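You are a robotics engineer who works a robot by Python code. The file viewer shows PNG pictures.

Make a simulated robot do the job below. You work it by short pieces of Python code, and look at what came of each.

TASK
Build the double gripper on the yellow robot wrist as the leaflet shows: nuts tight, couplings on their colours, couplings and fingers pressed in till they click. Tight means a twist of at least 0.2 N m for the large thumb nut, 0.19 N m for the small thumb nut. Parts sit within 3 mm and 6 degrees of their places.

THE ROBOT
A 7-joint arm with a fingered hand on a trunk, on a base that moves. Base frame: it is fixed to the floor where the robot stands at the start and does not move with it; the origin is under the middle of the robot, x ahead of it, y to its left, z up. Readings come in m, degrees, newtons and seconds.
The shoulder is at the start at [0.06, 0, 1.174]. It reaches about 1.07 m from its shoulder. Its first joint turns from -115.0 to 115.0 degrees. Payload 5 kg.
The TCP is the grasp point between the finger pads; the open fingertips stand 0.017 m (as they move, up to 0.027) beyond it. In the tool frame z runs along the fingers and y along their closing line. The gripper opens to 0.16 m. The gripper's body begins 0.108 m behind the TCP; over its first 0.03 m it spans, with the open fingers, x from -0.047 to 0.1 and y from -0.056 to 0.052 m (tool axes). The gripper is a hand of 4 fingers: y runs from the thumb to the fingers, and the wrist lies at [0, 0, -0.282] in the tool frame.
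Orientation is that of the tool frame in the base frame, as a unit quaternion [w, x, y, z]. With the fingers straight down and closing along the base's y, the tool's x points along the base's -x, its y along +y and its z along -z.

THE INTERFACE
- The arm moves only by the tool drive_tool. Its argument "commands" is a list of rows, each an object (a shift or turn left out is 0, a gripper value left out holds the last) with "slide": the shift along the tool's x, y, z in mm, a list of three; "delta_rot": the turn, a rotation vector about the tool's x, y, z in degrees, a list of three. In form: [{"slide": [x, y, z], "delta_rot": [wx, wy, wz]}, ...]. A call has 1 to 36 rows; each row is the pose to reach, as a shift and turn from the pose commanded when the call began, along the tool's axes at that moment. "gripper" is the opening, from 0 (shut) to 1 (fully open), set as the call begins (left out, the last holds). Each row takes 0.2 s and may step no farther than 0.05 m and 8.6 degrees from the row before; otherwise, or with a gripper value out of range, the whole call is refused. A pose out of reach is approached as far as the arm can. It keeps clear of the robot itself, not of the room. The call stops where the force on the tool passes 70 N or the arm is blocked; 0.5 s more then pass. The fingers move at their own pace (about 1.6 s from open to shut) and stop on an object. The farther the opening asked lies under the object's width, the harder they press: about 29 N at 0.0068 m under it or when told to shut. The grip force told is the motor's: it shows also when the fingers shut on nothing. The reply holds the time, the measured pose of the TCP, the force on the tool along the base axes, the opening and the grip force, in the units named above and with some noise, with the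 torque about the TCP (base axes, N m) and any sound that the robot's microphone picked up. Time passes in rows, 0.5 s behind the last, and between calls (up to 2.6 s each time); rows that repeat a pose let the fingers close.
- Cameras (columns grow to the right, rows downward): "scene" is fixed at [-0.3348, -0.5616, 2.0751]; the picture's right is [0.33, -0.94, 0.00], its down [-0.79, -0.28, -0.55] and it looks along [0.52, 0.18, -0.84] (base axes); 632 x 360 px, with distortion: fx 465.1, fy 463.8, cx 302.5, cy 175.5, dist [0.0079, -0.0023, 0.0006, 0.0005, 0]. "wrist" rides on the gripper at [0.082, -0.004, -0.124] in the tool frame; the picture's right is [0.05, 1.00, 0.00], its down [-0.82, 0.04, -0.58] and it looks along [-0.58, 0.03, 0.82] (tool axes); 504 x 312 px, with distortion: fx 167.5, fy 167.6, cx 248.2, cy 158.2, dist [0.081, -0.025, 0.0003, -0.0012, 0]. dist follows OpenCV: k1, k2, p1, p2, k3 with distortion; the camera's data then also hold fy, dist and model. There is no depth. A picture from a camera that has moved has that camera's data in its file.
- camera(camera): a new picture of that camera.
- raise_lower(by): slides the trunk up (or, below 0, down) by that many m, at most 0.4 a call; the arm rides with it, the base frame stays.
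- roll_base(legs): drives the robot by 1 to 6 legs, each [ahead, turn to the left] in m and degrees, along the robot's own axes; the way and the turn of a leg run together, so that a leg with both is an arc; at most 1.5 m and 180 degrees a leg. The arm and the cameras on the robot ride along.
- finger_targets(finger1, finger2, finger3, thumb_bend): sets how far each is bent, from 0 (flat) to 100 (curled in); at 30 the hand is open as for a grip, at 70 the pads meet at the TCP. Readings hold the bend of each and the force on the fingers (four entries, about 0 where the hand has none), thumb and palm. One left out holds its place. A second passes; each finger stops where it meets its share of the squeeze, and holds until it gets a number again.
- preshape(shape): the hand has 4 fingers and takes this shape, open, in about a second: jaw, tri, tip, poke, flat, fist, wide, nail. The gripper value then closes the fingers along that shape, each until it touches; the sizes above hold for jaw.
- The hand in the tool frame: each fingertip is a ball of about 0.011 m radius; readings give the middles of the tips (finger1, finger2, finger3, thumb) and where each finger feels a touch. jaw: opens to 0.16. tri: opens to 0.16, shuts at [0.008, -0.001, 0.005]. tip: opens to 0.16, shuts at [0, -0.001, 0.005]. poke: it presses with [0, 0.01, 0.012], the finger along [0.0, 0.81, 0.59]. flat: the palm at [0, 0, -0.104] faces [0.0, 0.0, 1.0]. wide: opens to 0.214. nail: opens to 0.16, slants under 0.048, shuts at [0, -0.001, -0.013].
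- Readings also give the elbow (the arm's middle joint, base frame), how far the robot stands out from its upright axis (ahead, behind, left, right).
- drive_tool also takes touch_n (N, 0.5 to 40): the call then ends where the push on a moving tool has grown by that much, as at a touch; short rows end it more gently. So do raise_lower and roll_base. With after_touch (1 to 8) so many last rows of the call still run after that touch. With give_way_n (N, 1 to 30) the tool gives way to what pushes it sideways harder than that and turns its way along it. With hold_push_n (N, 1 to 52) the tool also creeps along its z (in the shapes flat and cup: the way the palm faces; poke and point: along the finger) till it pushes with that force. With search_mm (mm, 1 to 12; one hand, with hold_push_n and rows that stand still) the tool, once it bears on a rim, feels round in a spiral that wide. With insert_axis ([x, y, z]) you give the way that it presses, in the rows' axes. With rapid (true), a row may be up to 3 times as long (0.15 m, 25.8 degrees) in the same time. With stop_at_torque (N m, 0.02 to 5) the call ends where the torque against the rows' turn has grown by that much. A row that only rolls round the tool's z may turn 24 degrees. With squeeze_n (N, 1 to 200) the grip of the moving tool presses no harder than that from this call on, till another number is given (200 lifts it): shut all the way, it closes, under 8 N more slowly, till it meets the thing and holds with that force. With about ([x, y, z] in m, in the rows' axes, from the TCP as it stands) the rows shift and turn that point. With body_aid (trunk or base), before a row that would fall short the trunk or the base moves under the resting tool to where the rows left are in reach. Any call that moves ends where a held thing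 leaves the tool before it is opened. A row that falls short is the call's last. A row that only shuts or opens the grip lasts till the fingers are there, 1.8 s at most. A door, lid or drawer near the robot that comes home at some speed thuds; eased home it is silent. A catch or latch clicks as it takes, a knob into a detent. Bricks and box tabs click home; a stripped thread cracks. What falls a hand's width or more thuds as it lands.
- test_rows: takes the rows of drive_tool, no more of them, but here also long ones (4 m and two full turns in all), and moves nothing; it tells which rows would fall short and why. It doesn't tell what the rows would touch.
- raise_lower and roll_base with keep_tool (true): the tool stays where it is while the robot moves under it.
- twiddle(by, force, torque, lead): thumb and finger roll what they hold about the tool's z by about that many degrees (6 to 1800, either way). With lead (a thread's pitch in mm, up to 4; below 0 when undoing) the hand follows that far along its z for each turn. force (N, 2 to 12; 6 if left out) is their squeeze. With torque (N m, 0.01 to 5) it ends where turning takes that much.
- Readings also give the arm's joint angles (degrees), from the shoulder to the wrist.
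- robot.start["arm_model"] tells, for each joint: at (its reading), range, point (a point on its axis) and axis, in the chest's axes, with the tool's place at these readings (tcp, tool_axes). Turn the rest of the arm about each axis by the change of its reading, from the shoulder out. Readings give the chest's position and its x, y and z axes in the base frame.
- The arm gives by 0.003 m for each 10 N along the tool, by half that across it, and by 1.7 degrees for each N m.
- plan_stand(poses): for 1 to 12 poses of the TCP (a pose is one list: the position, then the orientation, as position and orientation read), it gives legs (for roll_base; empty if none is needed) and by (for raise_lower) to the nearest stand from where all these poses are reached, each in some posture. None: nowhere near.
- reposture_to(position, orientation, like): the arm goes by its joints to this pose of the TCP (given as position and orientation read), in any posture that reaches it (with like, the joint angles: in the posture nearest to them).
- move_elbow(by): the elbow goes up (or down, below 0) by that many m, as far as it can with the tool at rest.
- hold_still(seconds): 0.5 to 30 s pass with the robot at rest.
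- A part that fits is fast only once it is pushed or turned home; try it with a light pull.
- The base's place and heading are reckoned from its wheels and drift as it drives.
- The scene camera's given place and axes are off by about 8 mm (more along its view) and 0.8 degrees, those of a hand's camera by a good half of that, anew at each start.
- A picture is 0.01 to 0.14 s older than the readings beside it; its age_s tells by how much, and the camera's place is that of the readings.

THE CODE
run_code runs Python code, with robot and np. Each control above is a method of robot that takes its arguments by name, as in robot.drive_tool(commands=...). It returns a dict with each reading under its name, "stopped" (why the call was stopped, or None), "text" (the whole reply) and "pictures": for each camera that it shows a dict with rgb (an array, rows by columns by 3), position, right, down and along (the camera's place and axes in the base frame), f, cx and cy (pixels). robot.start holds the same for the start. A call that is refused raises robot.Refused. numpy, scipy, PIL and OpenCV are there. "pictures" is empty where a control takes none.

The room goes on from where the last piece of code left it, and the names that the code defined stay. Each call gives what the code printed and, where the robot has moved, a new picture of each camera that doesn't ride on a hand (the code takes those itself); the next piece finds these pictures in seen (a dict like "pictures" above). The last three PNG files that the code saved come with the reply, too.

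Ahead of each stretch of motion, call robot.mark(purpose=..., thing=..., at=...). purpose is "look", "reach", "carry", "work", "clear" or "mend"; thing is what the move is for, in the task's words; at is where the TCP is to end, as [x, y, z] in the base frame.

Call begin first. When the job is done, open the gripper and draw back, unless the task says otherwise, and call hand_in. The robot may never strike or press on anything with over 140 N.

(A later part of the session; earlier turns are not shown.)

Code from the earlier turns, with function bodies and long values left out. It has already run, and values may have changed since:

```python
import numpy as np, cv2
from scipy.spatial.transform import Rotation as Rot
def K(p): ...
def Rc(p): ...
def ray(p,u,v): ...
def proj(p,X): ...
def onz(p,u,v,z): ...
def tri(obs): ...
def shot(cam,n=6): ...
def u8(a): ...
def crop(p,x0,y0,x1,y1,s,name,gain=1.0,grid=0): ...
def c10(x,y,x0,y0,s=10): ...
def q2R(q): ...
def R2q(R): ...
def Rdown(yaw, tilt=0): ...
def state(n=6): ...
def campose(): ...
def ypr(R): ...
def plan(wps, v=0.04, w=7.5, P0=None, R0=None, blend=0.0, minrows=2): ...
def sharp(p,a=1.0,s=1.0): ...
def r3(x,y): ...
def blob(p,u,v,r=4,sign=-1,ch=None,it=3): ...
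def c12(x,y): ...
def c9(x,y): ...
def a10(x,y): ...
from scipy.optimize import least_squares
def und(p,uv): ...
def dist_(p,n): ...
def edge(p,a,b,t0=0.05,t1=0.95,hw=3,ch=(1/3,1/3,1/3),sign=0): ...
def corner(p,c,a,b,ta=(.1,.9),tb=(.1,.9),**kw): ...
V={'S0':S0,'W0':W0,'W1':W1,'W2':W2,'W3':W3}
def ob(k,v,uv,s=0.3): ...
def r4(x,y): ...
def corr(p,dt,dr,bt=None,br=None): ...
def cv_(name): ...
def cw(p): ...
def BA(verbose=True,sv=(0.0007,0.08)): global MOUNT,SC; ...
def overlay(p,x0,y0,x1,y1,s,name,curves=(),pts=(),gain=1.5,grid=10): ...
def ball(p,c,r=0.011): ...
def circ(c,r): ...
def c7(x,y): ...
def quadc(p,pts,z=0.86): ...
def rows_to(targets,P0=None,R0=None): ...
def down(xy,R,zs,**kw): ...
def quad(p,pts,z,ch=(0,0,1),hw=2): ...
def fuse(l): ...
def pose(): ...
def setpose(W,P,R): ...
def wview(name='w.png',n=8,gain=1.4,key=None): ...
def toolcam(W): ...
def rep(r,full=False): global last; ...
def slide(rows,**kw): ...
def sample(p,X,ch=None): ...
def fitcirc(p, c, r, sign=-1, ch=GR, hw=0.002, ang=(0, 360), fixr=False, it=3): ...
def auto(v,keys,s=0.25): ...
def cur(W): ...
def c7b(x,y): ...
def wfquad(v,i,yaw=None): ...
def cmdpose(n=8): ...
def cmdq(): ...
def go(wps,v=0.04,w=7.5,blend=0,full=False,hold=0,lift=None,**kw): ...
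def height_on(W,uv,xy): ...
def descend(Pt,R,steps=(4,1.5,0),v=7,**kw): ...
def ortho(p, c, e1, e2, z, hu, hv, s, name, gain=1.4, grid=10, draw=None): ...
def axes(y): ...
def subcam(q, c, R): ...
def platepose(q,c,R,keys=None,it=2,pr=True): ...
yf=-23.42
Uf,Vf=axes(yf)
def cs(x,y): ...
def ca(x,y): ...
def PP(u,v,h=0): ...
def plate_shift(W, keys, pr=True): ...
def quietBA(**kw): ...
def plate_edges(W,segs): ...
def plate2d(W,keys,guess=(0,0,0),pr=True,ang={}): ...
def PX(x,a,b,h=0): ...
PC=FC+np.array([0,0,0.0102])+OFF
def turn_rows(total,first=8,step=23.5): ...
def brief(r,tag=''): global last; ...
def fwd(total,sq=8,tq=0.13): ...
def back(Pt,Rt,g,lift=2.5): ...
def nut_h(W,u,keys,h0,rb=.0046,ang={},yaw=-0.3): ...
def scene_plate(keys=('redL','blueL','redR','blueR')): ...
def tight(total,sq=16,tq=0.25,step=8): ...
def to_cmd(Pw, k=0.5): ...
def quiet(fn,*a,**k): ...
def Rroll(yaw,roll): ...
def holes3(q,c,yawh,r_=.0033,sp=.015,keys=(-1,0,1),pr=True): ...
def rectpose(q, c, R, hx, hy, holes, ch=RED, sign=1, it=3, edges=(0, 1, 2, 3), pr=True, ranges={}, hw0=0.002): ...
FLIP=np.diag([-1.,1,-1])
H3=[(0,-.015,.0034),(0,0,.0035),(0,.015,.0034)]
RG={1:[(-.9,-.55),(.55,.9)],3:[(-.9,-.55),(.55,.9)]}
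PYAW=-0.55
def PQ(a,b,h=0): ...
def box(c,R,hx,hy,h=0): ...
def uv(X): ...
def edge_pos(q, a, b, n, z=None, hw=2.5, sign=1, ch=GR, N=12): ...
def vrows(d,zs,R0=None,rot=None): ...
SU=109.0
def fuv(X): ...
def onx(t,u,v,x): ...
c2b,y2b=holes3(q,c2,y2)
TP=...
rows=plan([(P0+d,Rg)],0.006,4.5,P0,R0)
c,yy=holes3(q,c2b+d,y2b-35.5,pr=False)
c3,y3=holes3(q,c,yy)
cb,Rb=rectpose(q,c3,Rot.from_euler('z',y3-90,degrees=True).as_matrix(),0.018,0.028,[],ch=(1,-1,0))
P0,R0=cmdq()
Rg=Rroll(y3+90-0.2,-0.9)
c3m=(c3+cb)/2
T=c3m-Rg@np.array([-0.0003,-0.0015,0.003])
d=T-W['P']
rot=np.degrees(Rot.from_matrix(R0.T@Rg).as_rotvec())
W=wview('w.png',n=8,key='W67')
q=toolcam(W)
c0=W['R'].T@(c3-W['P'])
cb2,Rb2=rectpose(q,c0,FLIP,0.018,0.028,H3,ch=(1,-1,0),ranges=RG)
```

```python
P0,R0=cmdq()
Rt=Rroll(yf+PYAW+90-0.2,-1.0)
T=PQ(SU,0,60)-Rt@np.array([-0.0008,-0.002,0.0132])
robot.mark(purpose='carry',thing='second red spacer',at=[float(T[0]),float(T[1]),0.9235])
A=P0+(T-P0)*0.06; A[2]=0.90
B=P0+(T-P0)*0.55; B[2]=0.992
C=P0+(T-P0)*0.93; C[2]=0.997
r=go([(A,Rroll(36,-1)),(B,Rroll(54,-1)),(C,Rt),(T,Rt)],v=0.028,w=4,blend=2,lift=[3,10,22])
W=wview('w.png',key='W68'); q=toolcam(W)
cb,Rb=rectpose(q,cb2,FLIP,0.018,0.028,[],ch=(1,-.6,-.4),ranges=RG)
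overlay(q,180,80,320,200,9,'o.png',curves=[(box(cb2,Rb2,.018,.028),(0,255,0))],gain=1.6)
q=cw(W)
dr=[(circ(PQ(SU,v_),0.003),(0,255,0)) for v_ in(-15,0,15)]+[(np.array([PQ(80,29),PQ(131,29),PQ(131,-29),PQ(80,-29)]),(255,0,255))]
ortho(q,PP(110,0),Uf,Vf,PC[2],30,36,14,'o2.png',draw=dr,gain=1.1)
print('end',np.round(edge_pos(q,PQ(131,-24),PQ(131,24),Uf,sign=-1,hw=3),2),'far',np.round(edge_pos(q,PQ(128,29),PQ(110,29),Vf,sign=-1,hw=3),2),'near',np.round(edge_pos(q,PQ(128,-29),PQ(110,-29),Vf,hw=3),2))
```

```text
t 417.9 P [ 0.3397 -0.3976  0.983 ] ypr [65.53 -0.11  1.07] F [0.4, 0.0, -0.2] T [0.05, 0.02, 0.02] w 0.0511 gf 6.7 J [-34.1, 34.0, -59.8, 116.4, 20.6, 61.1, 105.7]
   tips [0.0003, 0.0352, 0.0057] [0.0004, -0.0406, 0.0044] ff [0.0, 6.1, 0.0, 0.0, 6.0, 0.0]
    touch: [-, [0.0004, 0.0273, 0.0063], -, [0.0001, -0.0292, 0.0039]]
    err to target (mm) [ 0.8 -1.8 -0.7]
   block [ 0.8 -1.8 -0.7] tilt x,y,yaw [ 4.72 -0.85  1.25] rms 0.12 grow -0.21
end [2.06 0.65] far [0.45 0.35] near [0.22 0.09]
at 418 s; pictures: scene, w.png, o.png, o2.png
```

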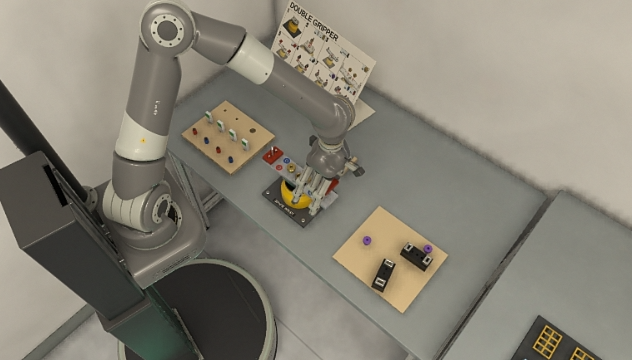

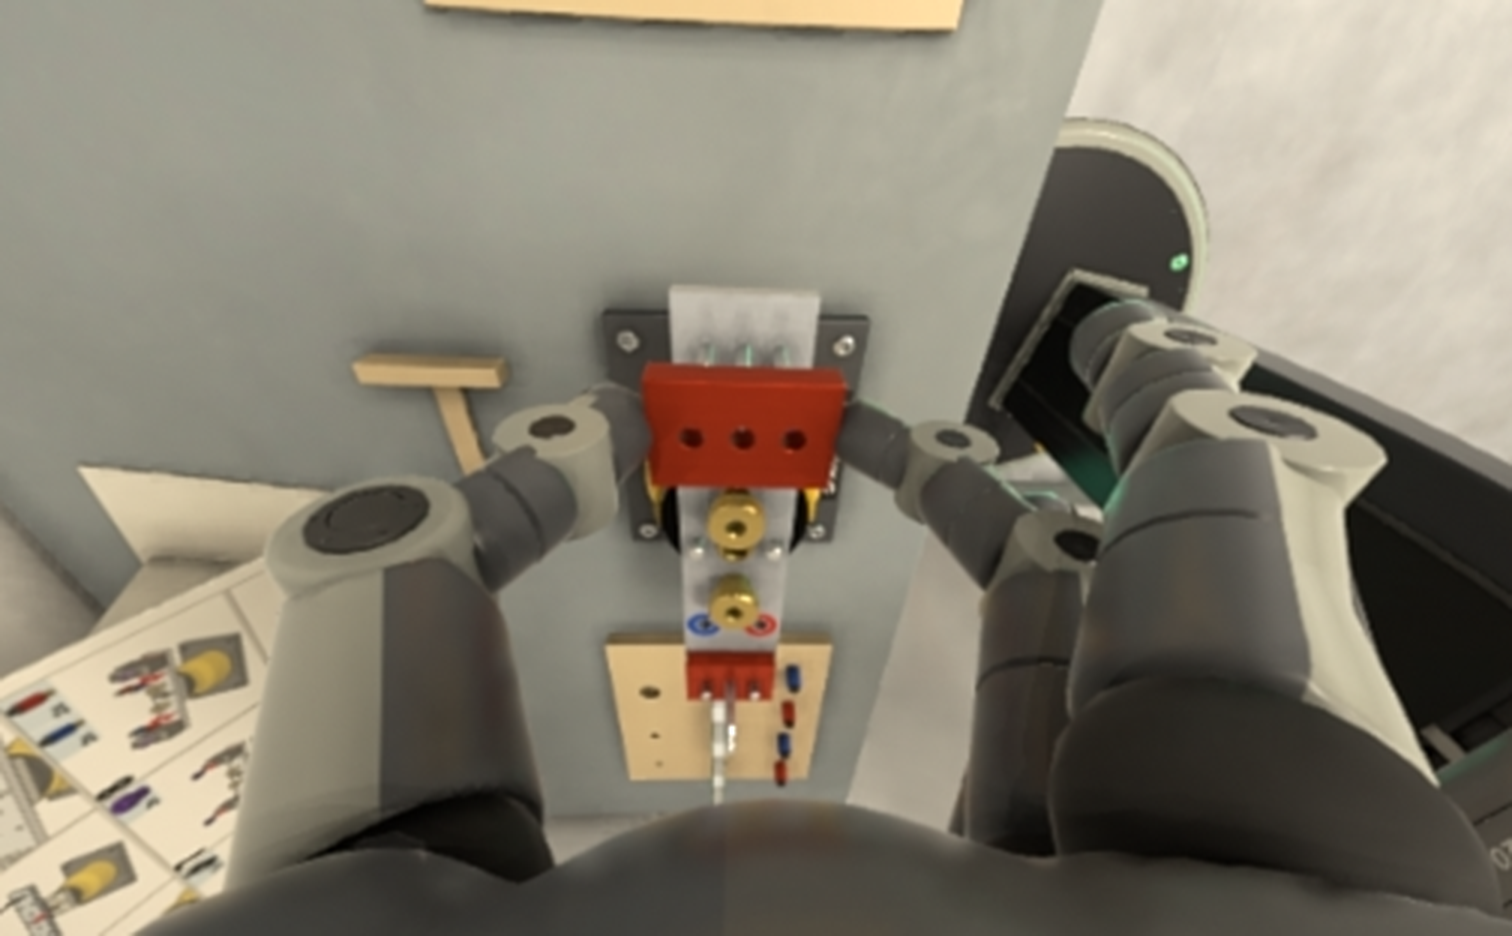

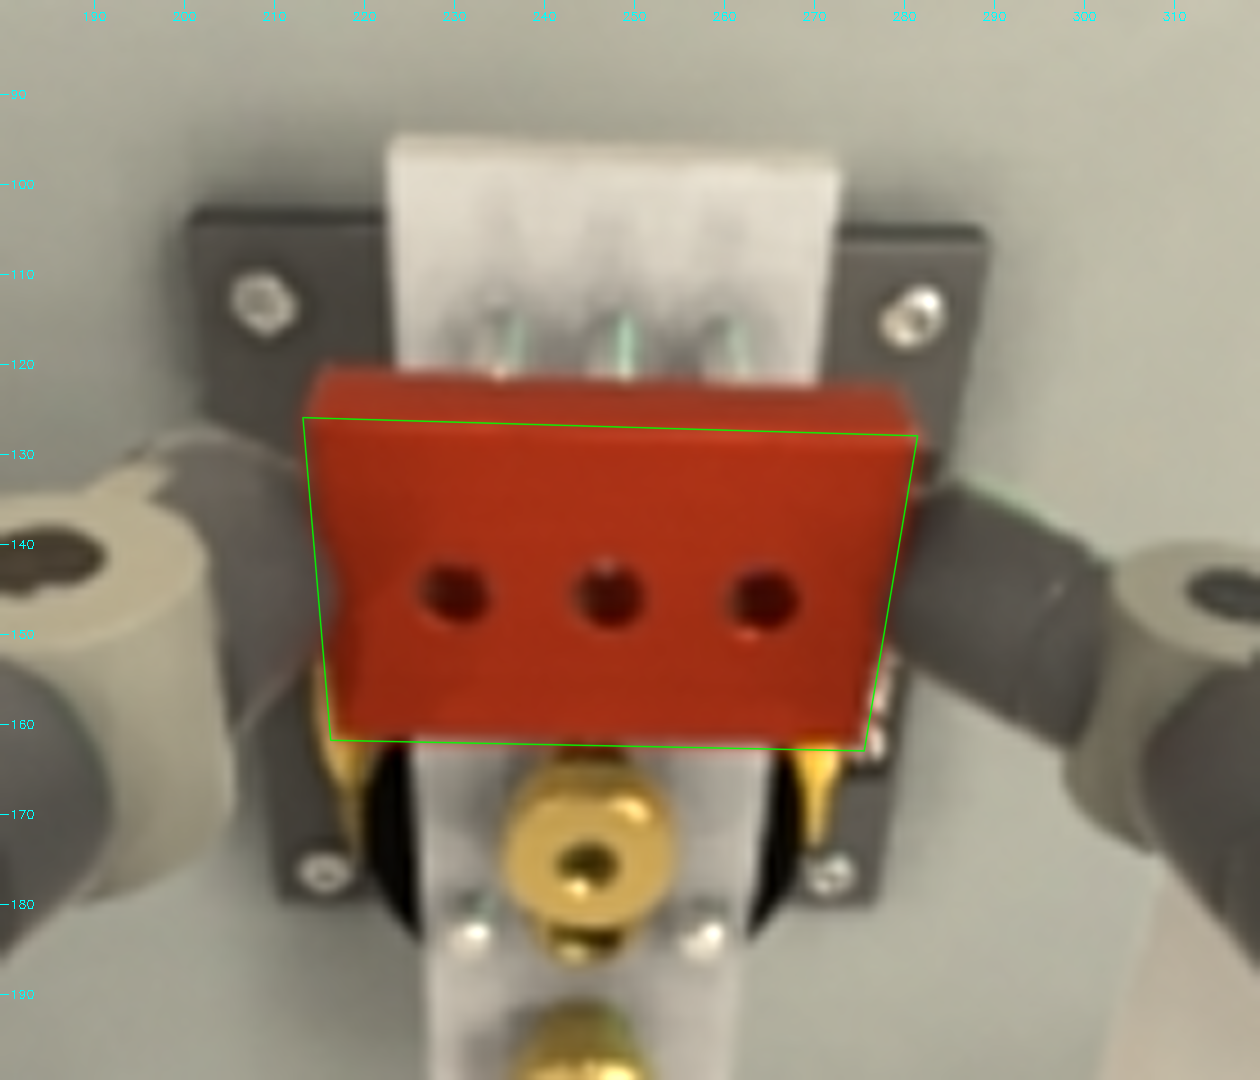

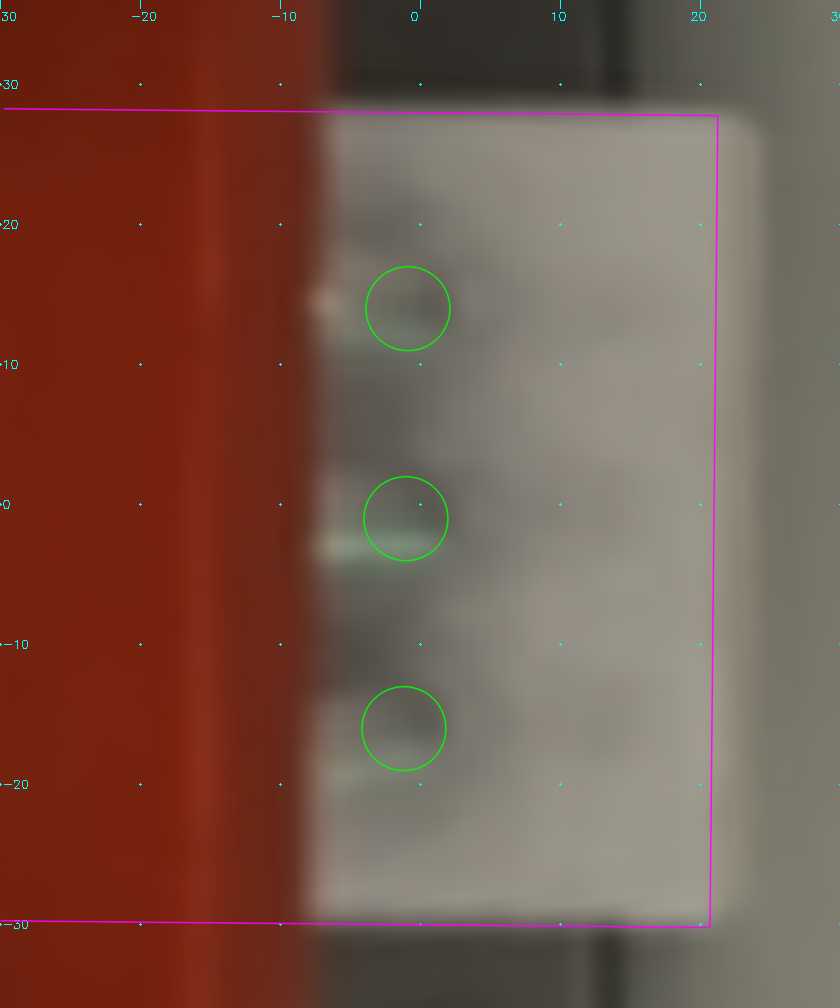

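```python
def inhand_holes(key,c,r_=.0034):
    s=subcam(toolcam(V[key]),np.array([0,0,c[2]]),FLIP)
    cc,yy=holes3(s,np.array([-c[0],c[1],0]),90,r_=r_,pr=False)
    return np.array([-cc[0],cc[1],c[2]]),yy-90
print(inhand_holes('W67',cb2),inhand_holes('W68',cb2))
ch_,dy=inhand_holes('W68',cb2)
W=V['W68']; P,R=W['P'],W['R']
hole=P+R@(np.array([-0.0007,ch_[1],0.0133])); tgt=PQ(SU,0)+Uf*0.0003+Vf*0.0003
d=tgt-hole; print('d uv',d@Uf*1e3,d@Vf*1e3,'height',-d[2]*1e3); d[2]=0
P0,R0=cmdq()
zs=[0.3,1.2,2.5,4,5.5,7,8.5,10.5,13,16,20,24,28,32]
r=rep(robot.drive_tool(commands=vrows(d,zs,R0,rot=[0,0,-0.3]),touch_n=1.5))
W=wview('w.png',key='W69'); q=toolcam(W)
overlay(q,180,80,320,200,9,'o.png',curves=[(box(cb2,Rb2,.018,.028),(0,255,0))],gain=1.6)
```

```text
(array([-0.00113249, -0.00196015,  0.0012677 ]), np.float64(0.3983581194420509)) (array([-0.00088398, -0.00146099,  0.0012677 ]), np.float64(1.4409153852937635))
d uv -1.1207457121619522 -0.576959990507772 height 59.21856829721006
t 421.6 P [ 0.3394 -0.396   0.9517] ypr [66.   -0.19  1.1 ] F [-1.2, 0.4, -0.8] T [0.03, 0.03, 0.03] w 0.051 gf 6.4 J [-31.6, 36.9, -56.4, 117.4, 25.4, 57.3, 103.8]
   tips [0.0003, 0.0352, 0.0057] [-0.0004, -0.0395, 0.0037] ff [0.0, 6.7, 0.1, 0.1, 5.8, 0.0]
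    touch: [-, [-0.0005, 0.0267, 0.0065], -, [0.0, -0.0289, 0.0039]]
    stopped in row 14: the force on the tool changed by as much as was asked; the commanded pose now lies on the row's line, as far along as the tool got
at 422 s; pictures: scene, w.png, o.png
```

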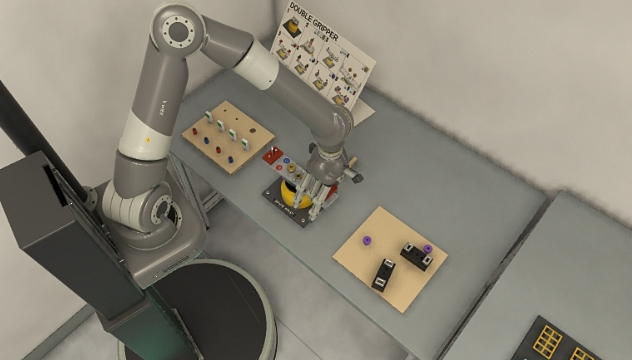

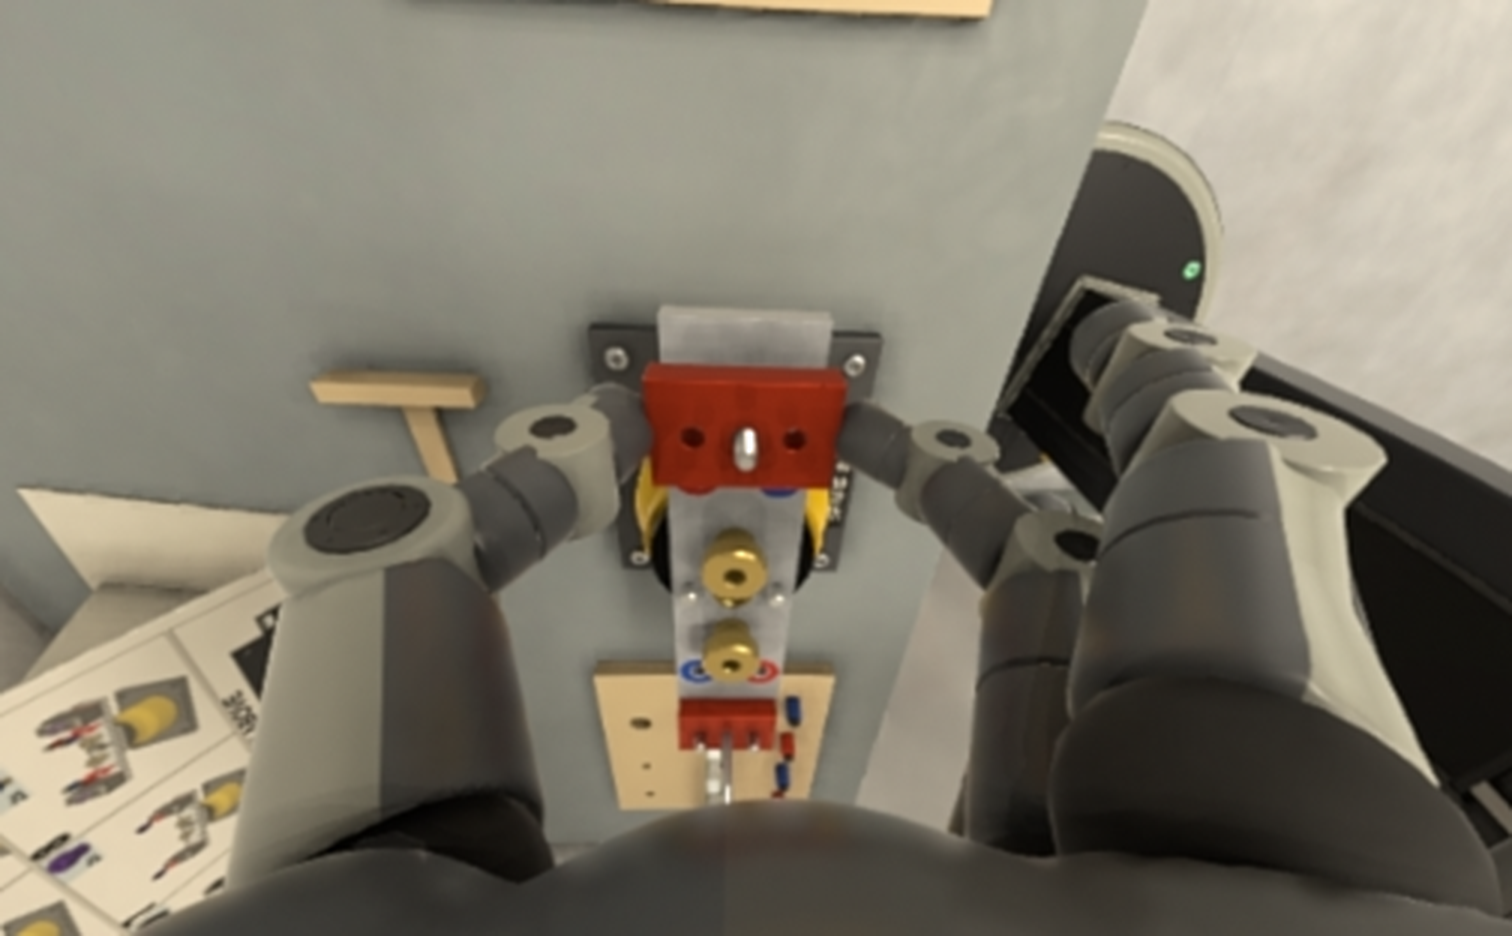

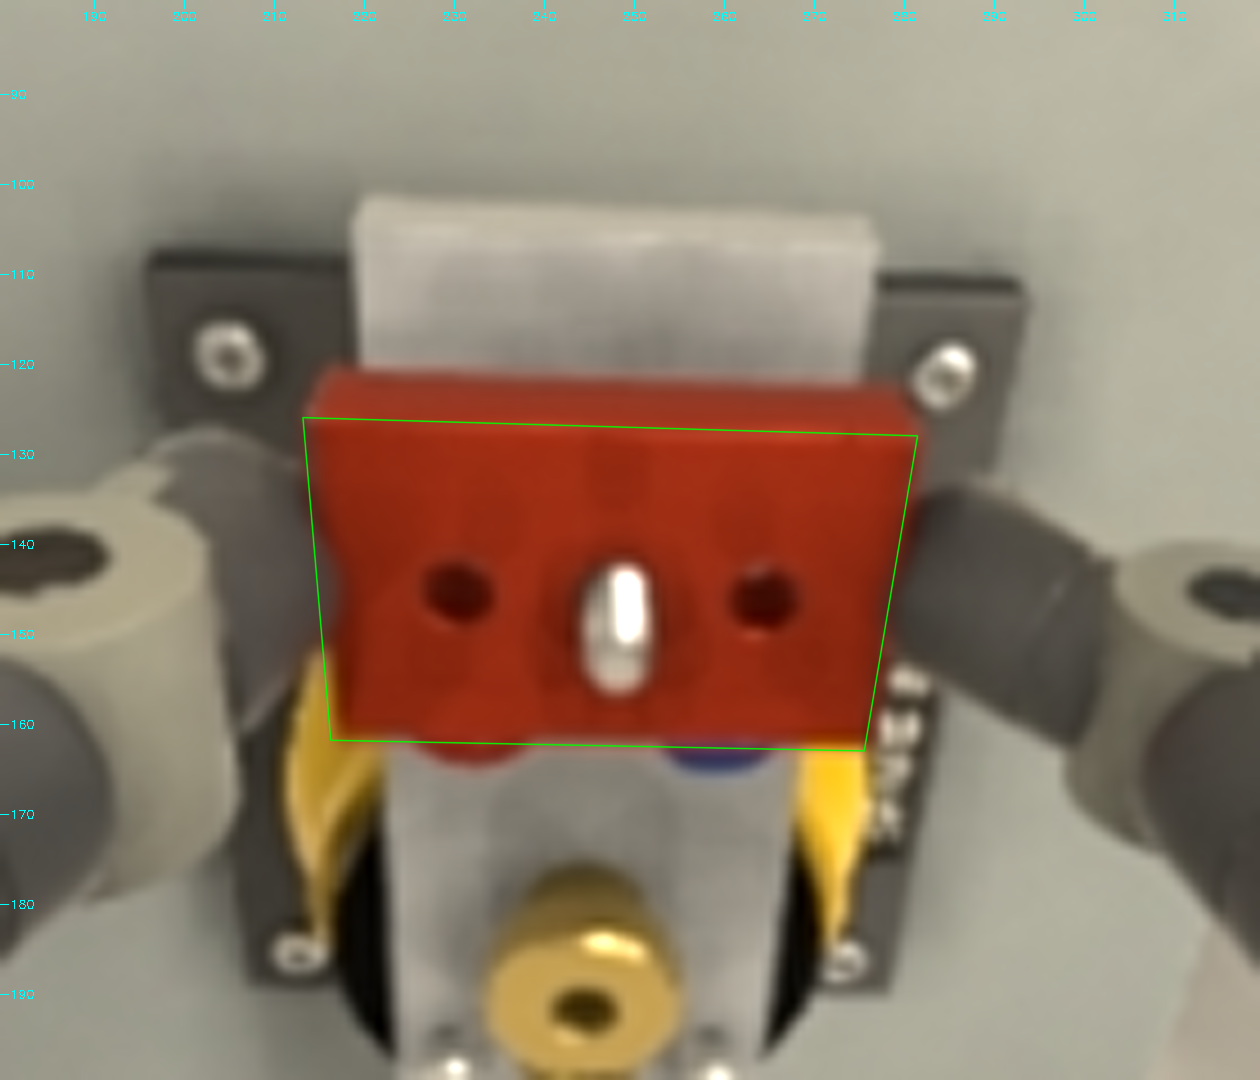

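```python
zs=[2,4,5.5,7,9,12,16,20,23,25,26.5,27.5,28.5,29.5,30.5]
r=rep(robot.drive_tool(commands=vrows(-Vf*0.0005,zs),touch_n=2.5))
W=wview('w.png',key='W70'); q=toolcam(W)
overlay(q,180,80,320,200,9,'o.png',curves=[(box(cb2,Rb2,.018,.028),(0,255,0))],gain=1.6)
print('bottom over plate',(W['P'][2]-0.0132-PC[2])*1e3)
```

```text
t 425.2 P [ 0.3389 -0.3957  0.9225] ypr [65.91 -0.17  1.05] F [-1.0, -1.0, 0.8] T [-0.02, 0.02, -0.02] w 0.0508 gf 6.6 J [-29.4, 39.5, -53.4, 118.2, 30.0, 54.0, 102.2]
   tips [0.0003, 0.0352, 0.0057] [-0.0001, -0.0399, 0.0044] ff [0.0, 6.5, 0.0, 0.0, 6.3, 0.0]
    touch: [-, [0.0, 0.0279, 0.0057], -, [-0.0001, -0.0291, 0.0048]]
    stopped in row 15: the force on the tool changed by as much as was asked; the commanded pose now lies on the row's line, as far along as the tool got
bottom over plate -1.1564583545653484
at 425 s; pictures: scene, w.png, o.png
```

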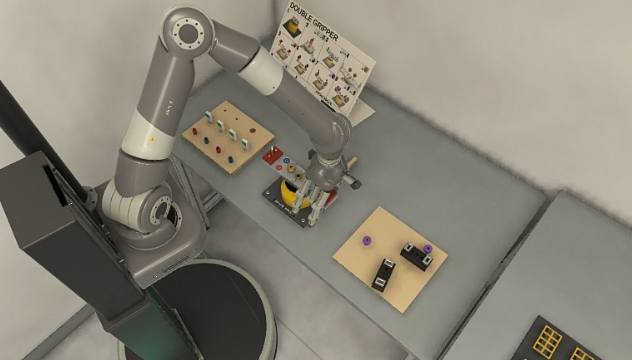

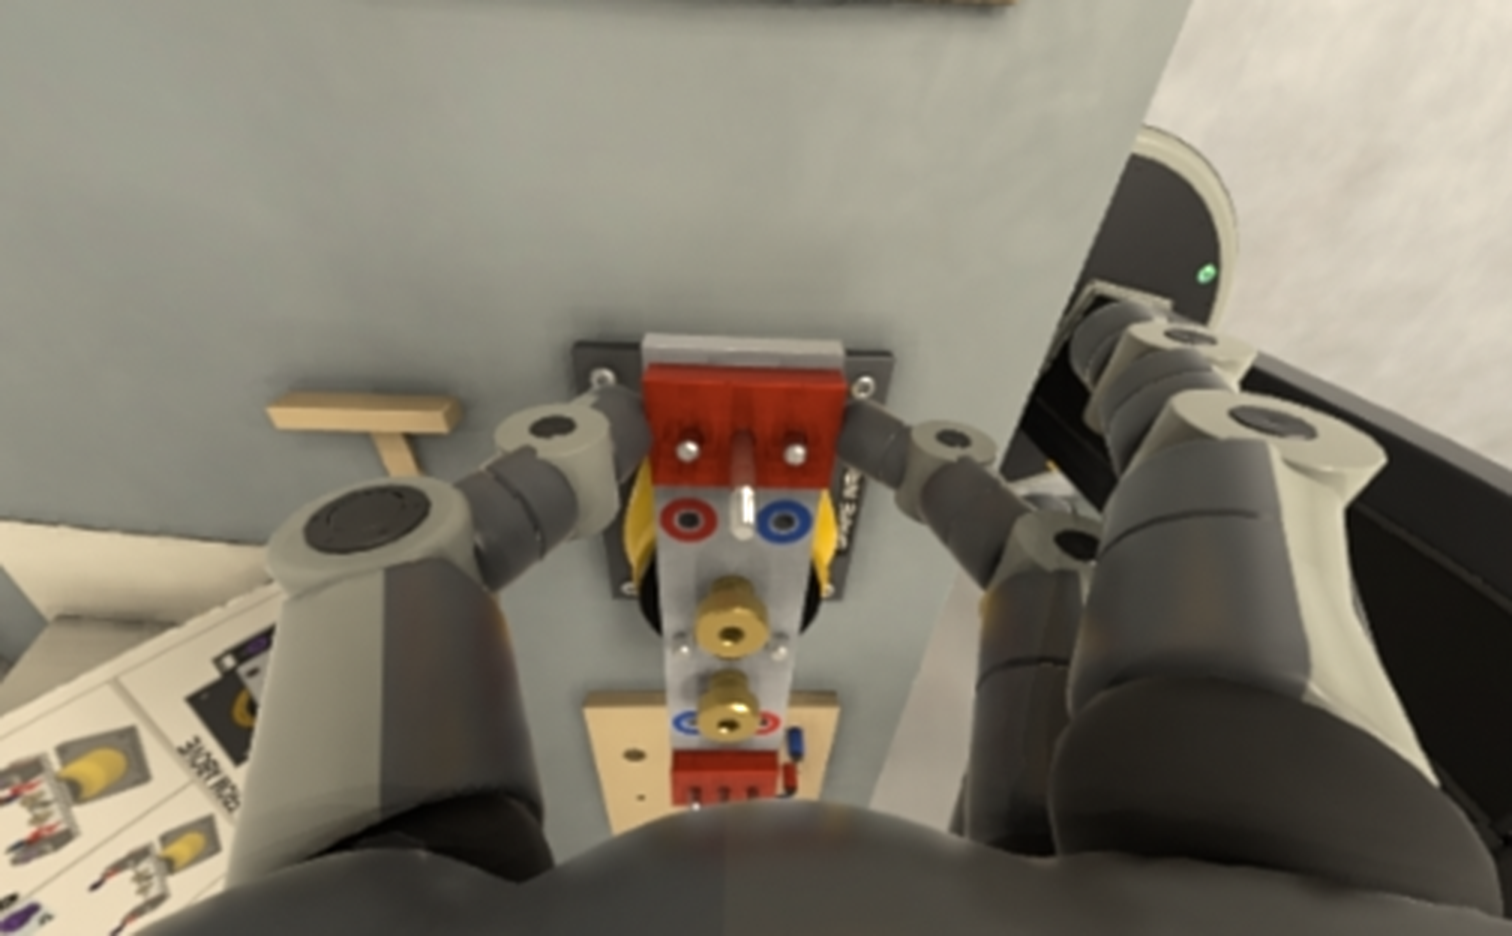

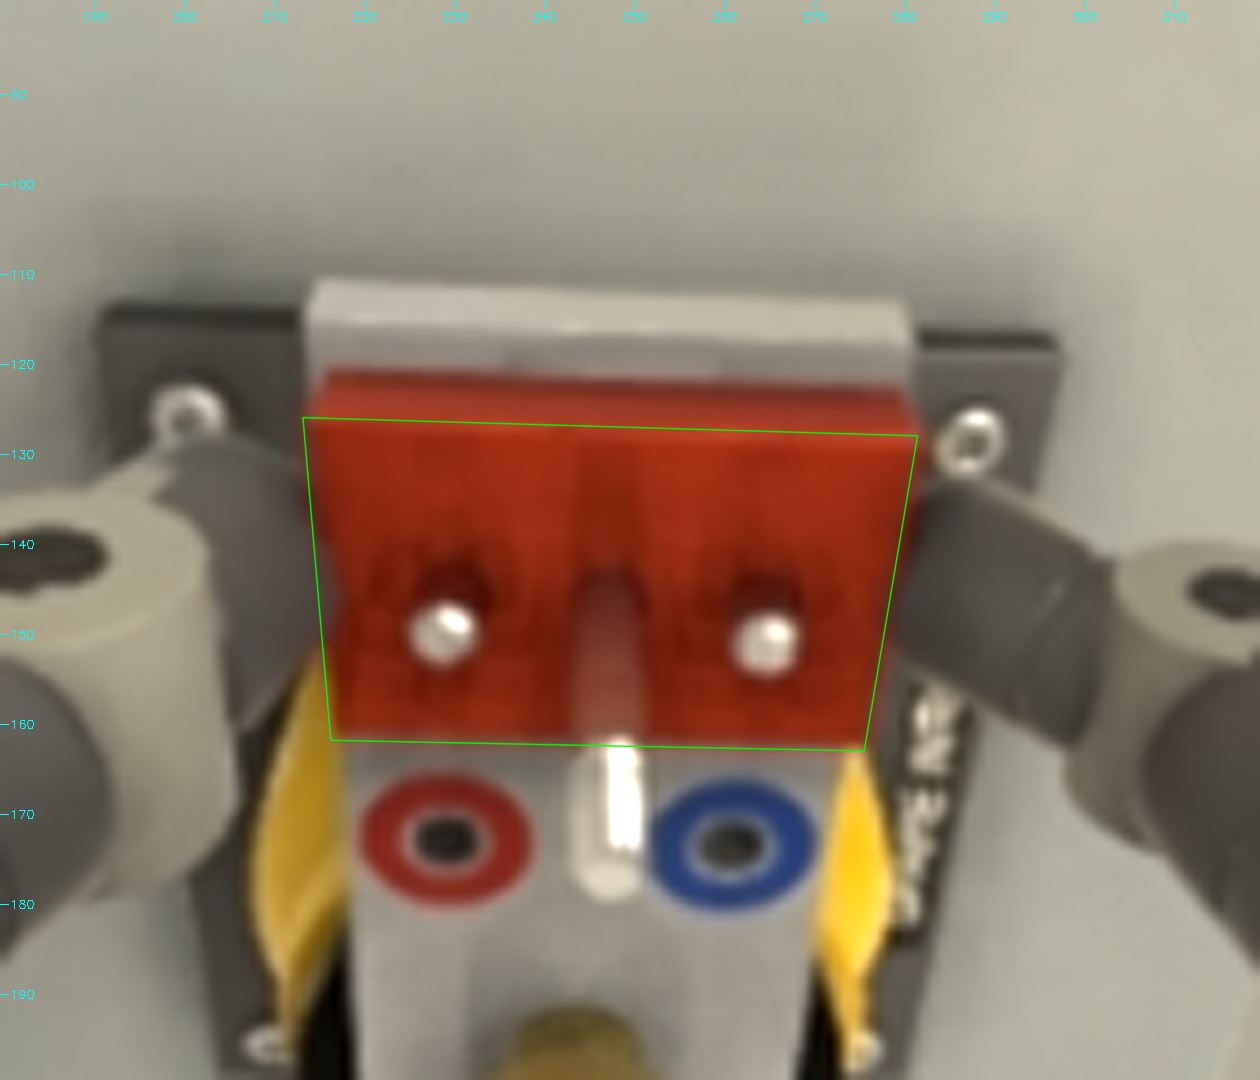

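```python
P0,R0=cmdq()
k1c=TP(364,-49.3); k1c[2]=0.8348
H=k1c.copy(); H[2]=0.866
robot.mark(purpose='reach',thing='black gripper body',at=[float(H[0]),float(H[1]),0.829])
Rg=Rroll(yf+12+90,-0.8)
A=P0+(H-P0)*0.05; A[2]=0.99
B=P0+(H-P0)*0.35; B[2]=0.985
C=P0+(H-P0)*0.93; C[2]=0.90
r=go([(A,R0),(B,Rroll(70,-1)),(C,Rg),(H,Rg)],v=0.028,w=4,blend=1.5,lift=[0,3,14,34],gripper=0.6)
W=wview('w.png',key='W71',gain=1.6); q=cw(W)
ortho(q,k1c,Uf,Vf,.8348,45,55,10,'o.png',gain=3)
```

```text
t 430.2 P [ 0.1952 -0.614   0.8665] ypr [78.43  0.19  0.81] F [-0.7, -0.8, -0.1] T [0.01, 0.01, 0.02] w 0.097 gf 0.1 J [9.7, 55.0, -42.5, 92.2, 28.2, 59.6, 70.4]
   tips [0.0, 0.0581, 0.007] [0.0, -0.0613, 0.0044] ff [0.0, 0.1, 0.0, 0.1, 0.0, 0.0]
    err to target (mm) [ 0.2 -2.9  0.5]
at 430 s; pictures: scene, w.png, o.png
```

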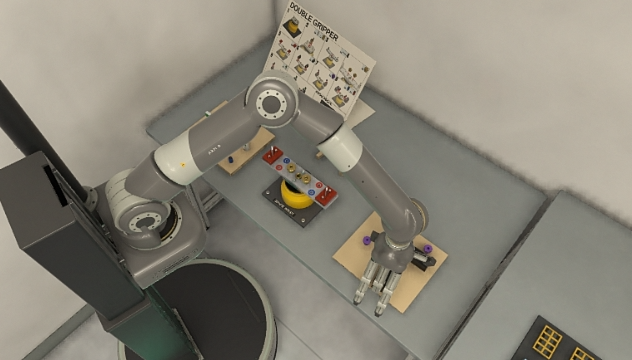

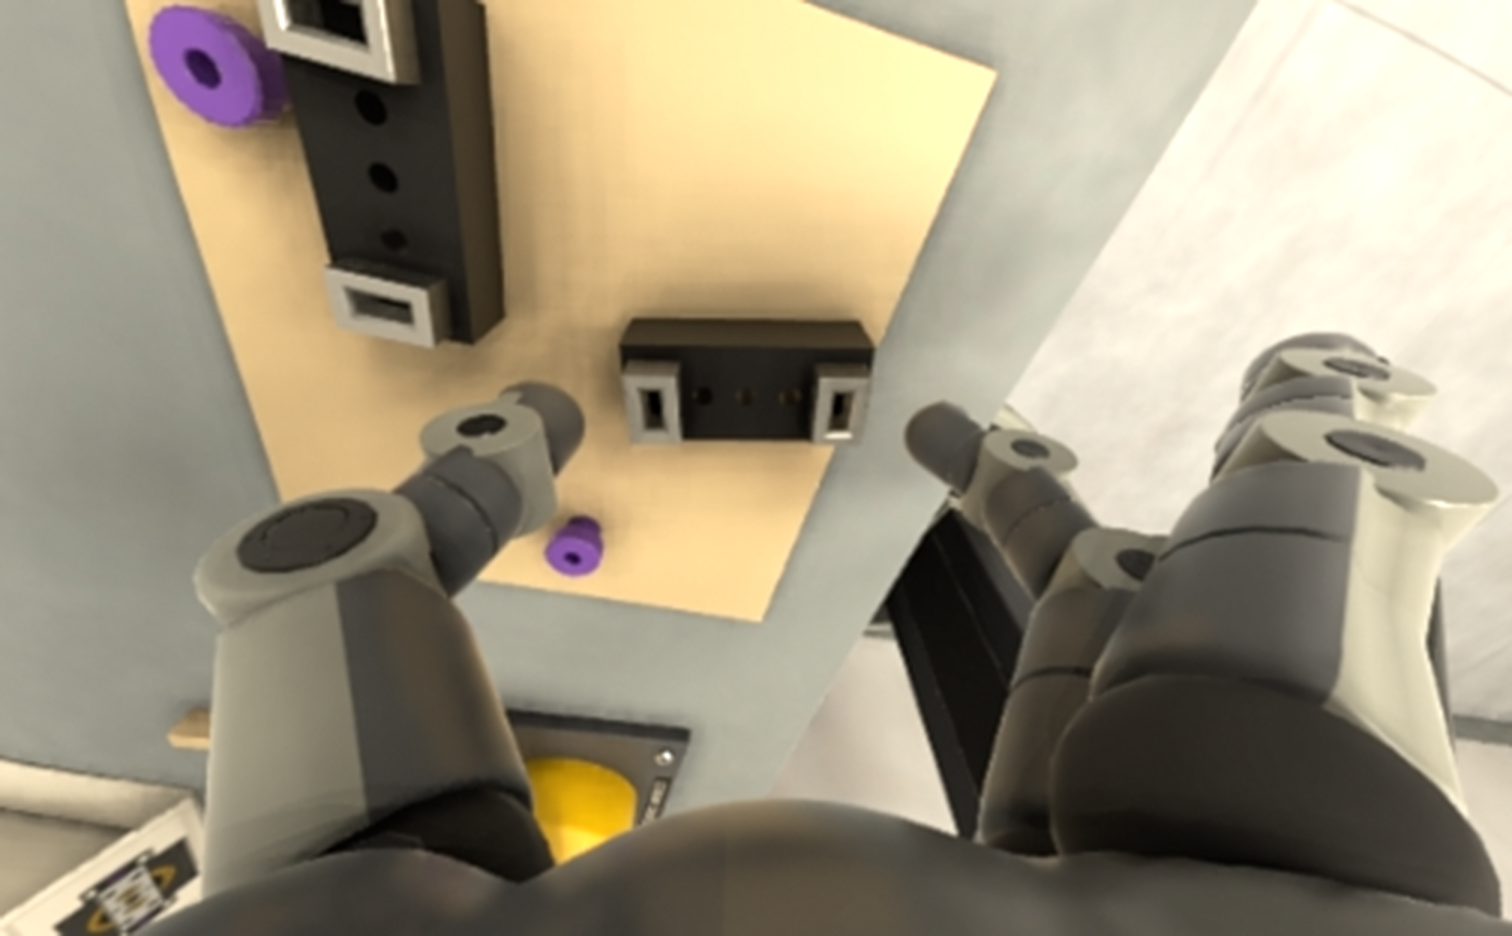

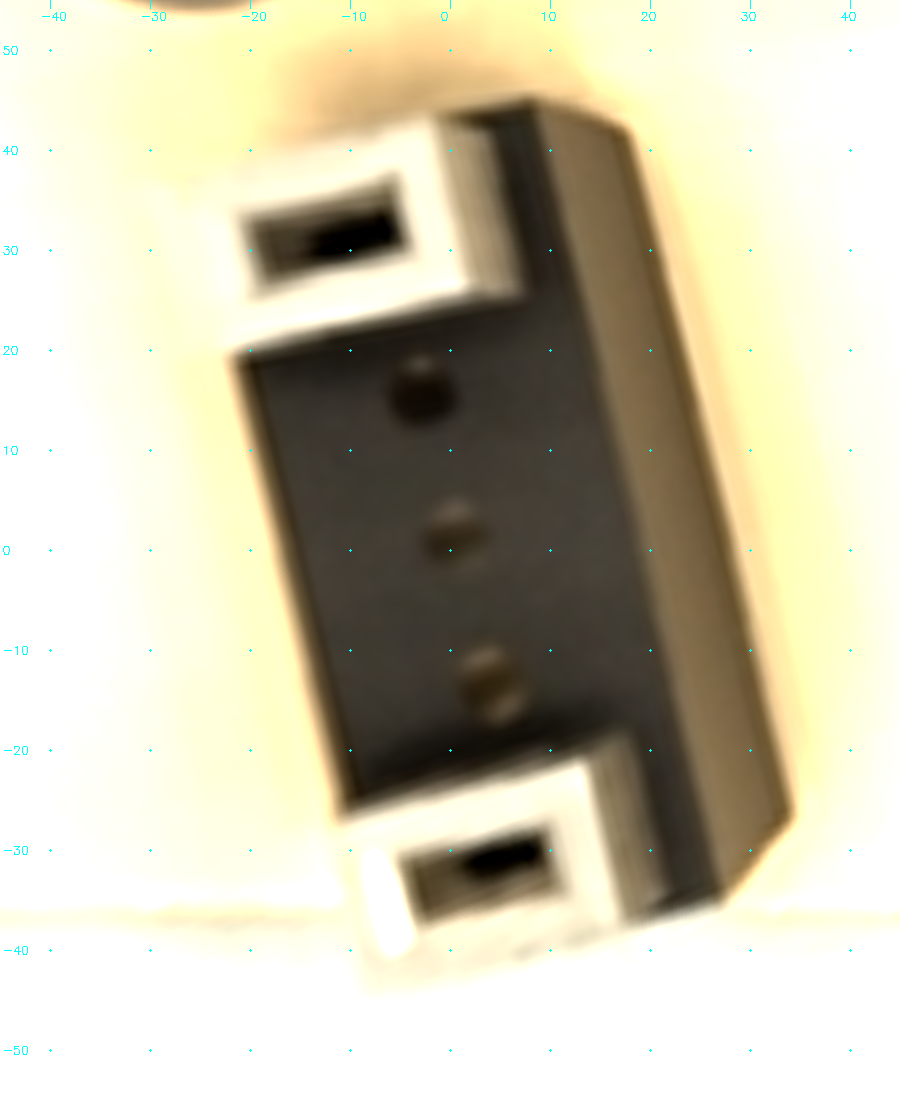

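```python
from scipy.ndimage import gaussian_filter1d as gf1
def box_edges(lo,hi):
    E=[]
    for ax in range(3):
        o=[i for i in range(3) if i!=ax]
        for a in(0,1):
            for b in(0,1):
                p=np.array(lo,float); p[o[0]]=(lo,hi)[a][o[0]]; p[o[1]]=(lo,hi)[b][o[1]]; q_=p.copy(); q_[ax]=hi[ax]; E.append((p,q_))
    return E
def hidden(o,X,boxes,eps=3e-4):
    h=np.zeros(len(X),bool); D=X-o; D[np.abs(D)<1e-12]=1e-12
    for lo,hi in boxes:
        t1=(np.array(lo)+eps-o)/D; t2=(np.array(hi)-eps-o)/D
        tn=np.minimum(t1,t2).max(1); tf=np.maximum(t1,t2).min(1); h|=(tn<tf)&(tn<1)
    return h
def model_pts(model,par,step=0.002):
    boxes=model(par); X=[];T=[];I=[]
    for bi,(lo,hi) in enumerate(boxes):
        for ei,(a,b) in enumerate(box_edges(lo,hi)):
            X.append((a,b)); I.append((bi,ei))
    return boxes,np.array(X),I
def find_edges(q,c,R,model,par,hw=2.0,mask=None,step=0.002,skip=(),gam=0.5):
    boxes,E,I=model_pts(model,par); o=R.T@(q['position']-c); im=np.clip(q['rgb'].astype(np.float32),0,None); im=255*(im/255)**gam if gam!=1 else im; out=[]
    for k,(a,b) in enumerate(E):
        if I[k] in skip: continue
        L_=np.linalg.norm(b-a); n=max(int(L_/step),2); ts=(np.arange(n)+.5)/n; ts=ts[(ts*L_>.0012)&((1-ts)*L_>.0012)]
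        if not len(ts): continue
        X=a+ts[:,None]*(b-a); vis=~hidden(o,X,boxes)
        Xw=c+X@R.T; uv_=proj(q,Xw); t=proj(q,Xw+R@(b-a)/L_*1e-4)-uv_; t/=np.linalg.norm(t,axis=1)[:,None]; nn=np.c_[-t[:,1],t[:,0]]
        vis&=(uv_[:,0]>4)&(uv_[:,0]<im.shape[1]-5)&(uv_[:,1]>4)&(uv_[:,1]<im.shape[0]-5)
        if mask is not None: vis&=~mask(uv_)
        if not vis.any(): continue
        ss=np.arange(-hw-1,hw+1.01,.1); Pn=(uv_[:,None,:]+ss[None,:,None]*nn[:,None,:]).astype(np.float32)
        G=cv2.remap(im,Pn[...,0],Pn[...,1],cv2.INTER_CUBIC,borderMode=cv2.BORDER_REPLICATE); D=np.linalg.norm(gf1(G,3,axis=1,order=1,mode='nearest'),axis=2)*10
        Dw=(D*np.exp(-.5*(ss/hw)**2))[:,10:-10]; i=Dw.argmax(1)+10
        for j in np.where(vis)[0]:
            ii=i[j]
            while 0<ii<len(ss)-1 and D[j,ii+1]>D[j,ii]: ii+=1
            while 0<ii<len(ss)-1 and D[j,ii-1]>D[j,ii]: ii-=1
            if abs(ss[ii])<hw+.3 and D[j,ii]>5: out.append((k,ts[j],*(uv_[j]+ss[ii]*nn[j]),*nn[j],min(D[j,ii]/25,1)))
    return np.array(out)
def edge_res(q,c,R,model,par,O):
    _,E,_=model_pts(model,par); k=O[:,0].astype(int); X=E[k,0]+O[:,1:2]*(E[k,1]-E[k,0])
    return ((proj(q,c+X@R.T)-O[:,2:4])*O[:,4:6]).sum(1)*O[:,6]
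def fit_model(q,c,R,model,par,dof=(1,1,1,1,1,1),mask=None,hws=(2.5,1.5,1.0),skip=(),step=.002,pr=True,gam=0.5):
    sig=np.array([x if x>0 else 1e-6 for x in dof],float)*np.r_[[5e-3]*3,[np.radians(5)]*3]; c0,R0=c.copy(),R.copy(); x=np.zeros(6)
    for hw in hws:
        O=find_edges(q,c,R,model,par,hw,mask,step,skip,gam)
        s=least_squares(lambda x:np.r_[edge_res(q,c0+x[:3],R0@Rot.from_rotvec(x[3:]).as_matrix(),model,par,O),x/sig*.5],x,x_scale=1e-3,loss='cauchy',f_scale=.3); x=s.x
        c=c0+x[:3]; R=R0@Rot.from_rotvec(x[3:]).as_matrix()
    if pr: print('   model',(c*1e3).round(1),'turn',np.degrees(x[3:]).round(2),'n',len(O),'med',np.median(np.abs(s.fun[:-6])).round(2))
    return c,R
def model_curves(q,c,R,model,par,col=(0,255,0)):
    boxes,E,I=model_pts(model,par); o=R.T@(q['position']-c); out=[]
    for a,b in E:
        X=a+np.linspace(0.01,.99,40)[:,None]*(b-a); vis=~hidden(o,X,boxes); idx=np.where(vis)[0]
        if len(idx)>1:
            for seg in np.split(idx,np.where(np.diff(idx)>1)[0]+1):
                if len(seg)>1: out.append((c+X[seg]@R.T,col))
    return out
def Rz(a): return Rot.from_euler('z',a,degrees=True).as_matrix()
def body(p):
    # origin: middle of the top face, y along the body, z up (mm)
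    w,l,h,s,a,b,hs=np.array(p)/1e3
    return [((-w,-l,-h),(w,l,0)),((-b,s-a,0),(b,s+a,hs)),((-b,-s-a,0),(b,-s+a,hs))]
BP=np.array([17.5,41.5,28.6,31,8.5,12.5,10.5])
k1c=TP(364.6,-48.1); k1c[2]=.8348; k1R=Rz(yf+13.3-90)
keys=['W61','W62','W63','W66','W71']; Q={k:cw(V[k]) for k in keys}; sh={k:np.zeros(3) for k in keys}
for hw in(3,2,1.5,1):
    O={k:find_edges(Q[k],k1c+sh[k],k1R,body,BP,hw) for k in keys}
    def f(x):
        return np.concatenate([edge_res(Q[k],k1c+x[8+3*i:11+3*i]/1e3,k1R@Rz(x[7]),body,x[:7],O[k]) for i,k in enumerate(keys)]+[x[8:]*np.tile([.2,.2,.6],len(keys))])
    s=least_squares(f,np.r_[BP,0,np.ravel([sh[k]*1e3 for k in keys])],loss='cauchy',f_scale=.3); BP=s.x[:7]; k1R=k1R@Rz(s.x[7]); sh={k:s.x[8+3*i:11+3*i]/1e3 for i,k in enumerate(keys)}
print(BP.round(2),Rot.from_matrix(k1R).as_euler('ZYX',degrees=True)[0]+90-yf,{k:(v*1e3).round(1).tolist() for k,v in sh.items()},np.median(np.abs(s.fun)))
q=Q['W71']; overlay(q,195,95,305,160,15,'o.png',curves=model_curves(q,k1c+sh['W71'],k1R,body,BP),gain=2.2)
q=Q['W63']; overlay(q,185,165,295,240,15,'o2.png',curves=model_curves(q,k1c+sh['W63'],k1R,body,BP),gain=2.2)
```

```text
[17.49 41.45 27.15 30.73  8.42 12.24 11.92] 13.393215913358702 {'W61': [-0.3, 0.0, 0.4], 'W62': [-0.1, 0.5, -0.1], 'W63': [-0.1, 0.0, -0.4], 'W66': [-0.6, 0.4, 1.2], 'W71': [-0.3, -0.2, -0.2]} 0.1097861326710459
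at 430 s; pictures: o.png, o2.png
```

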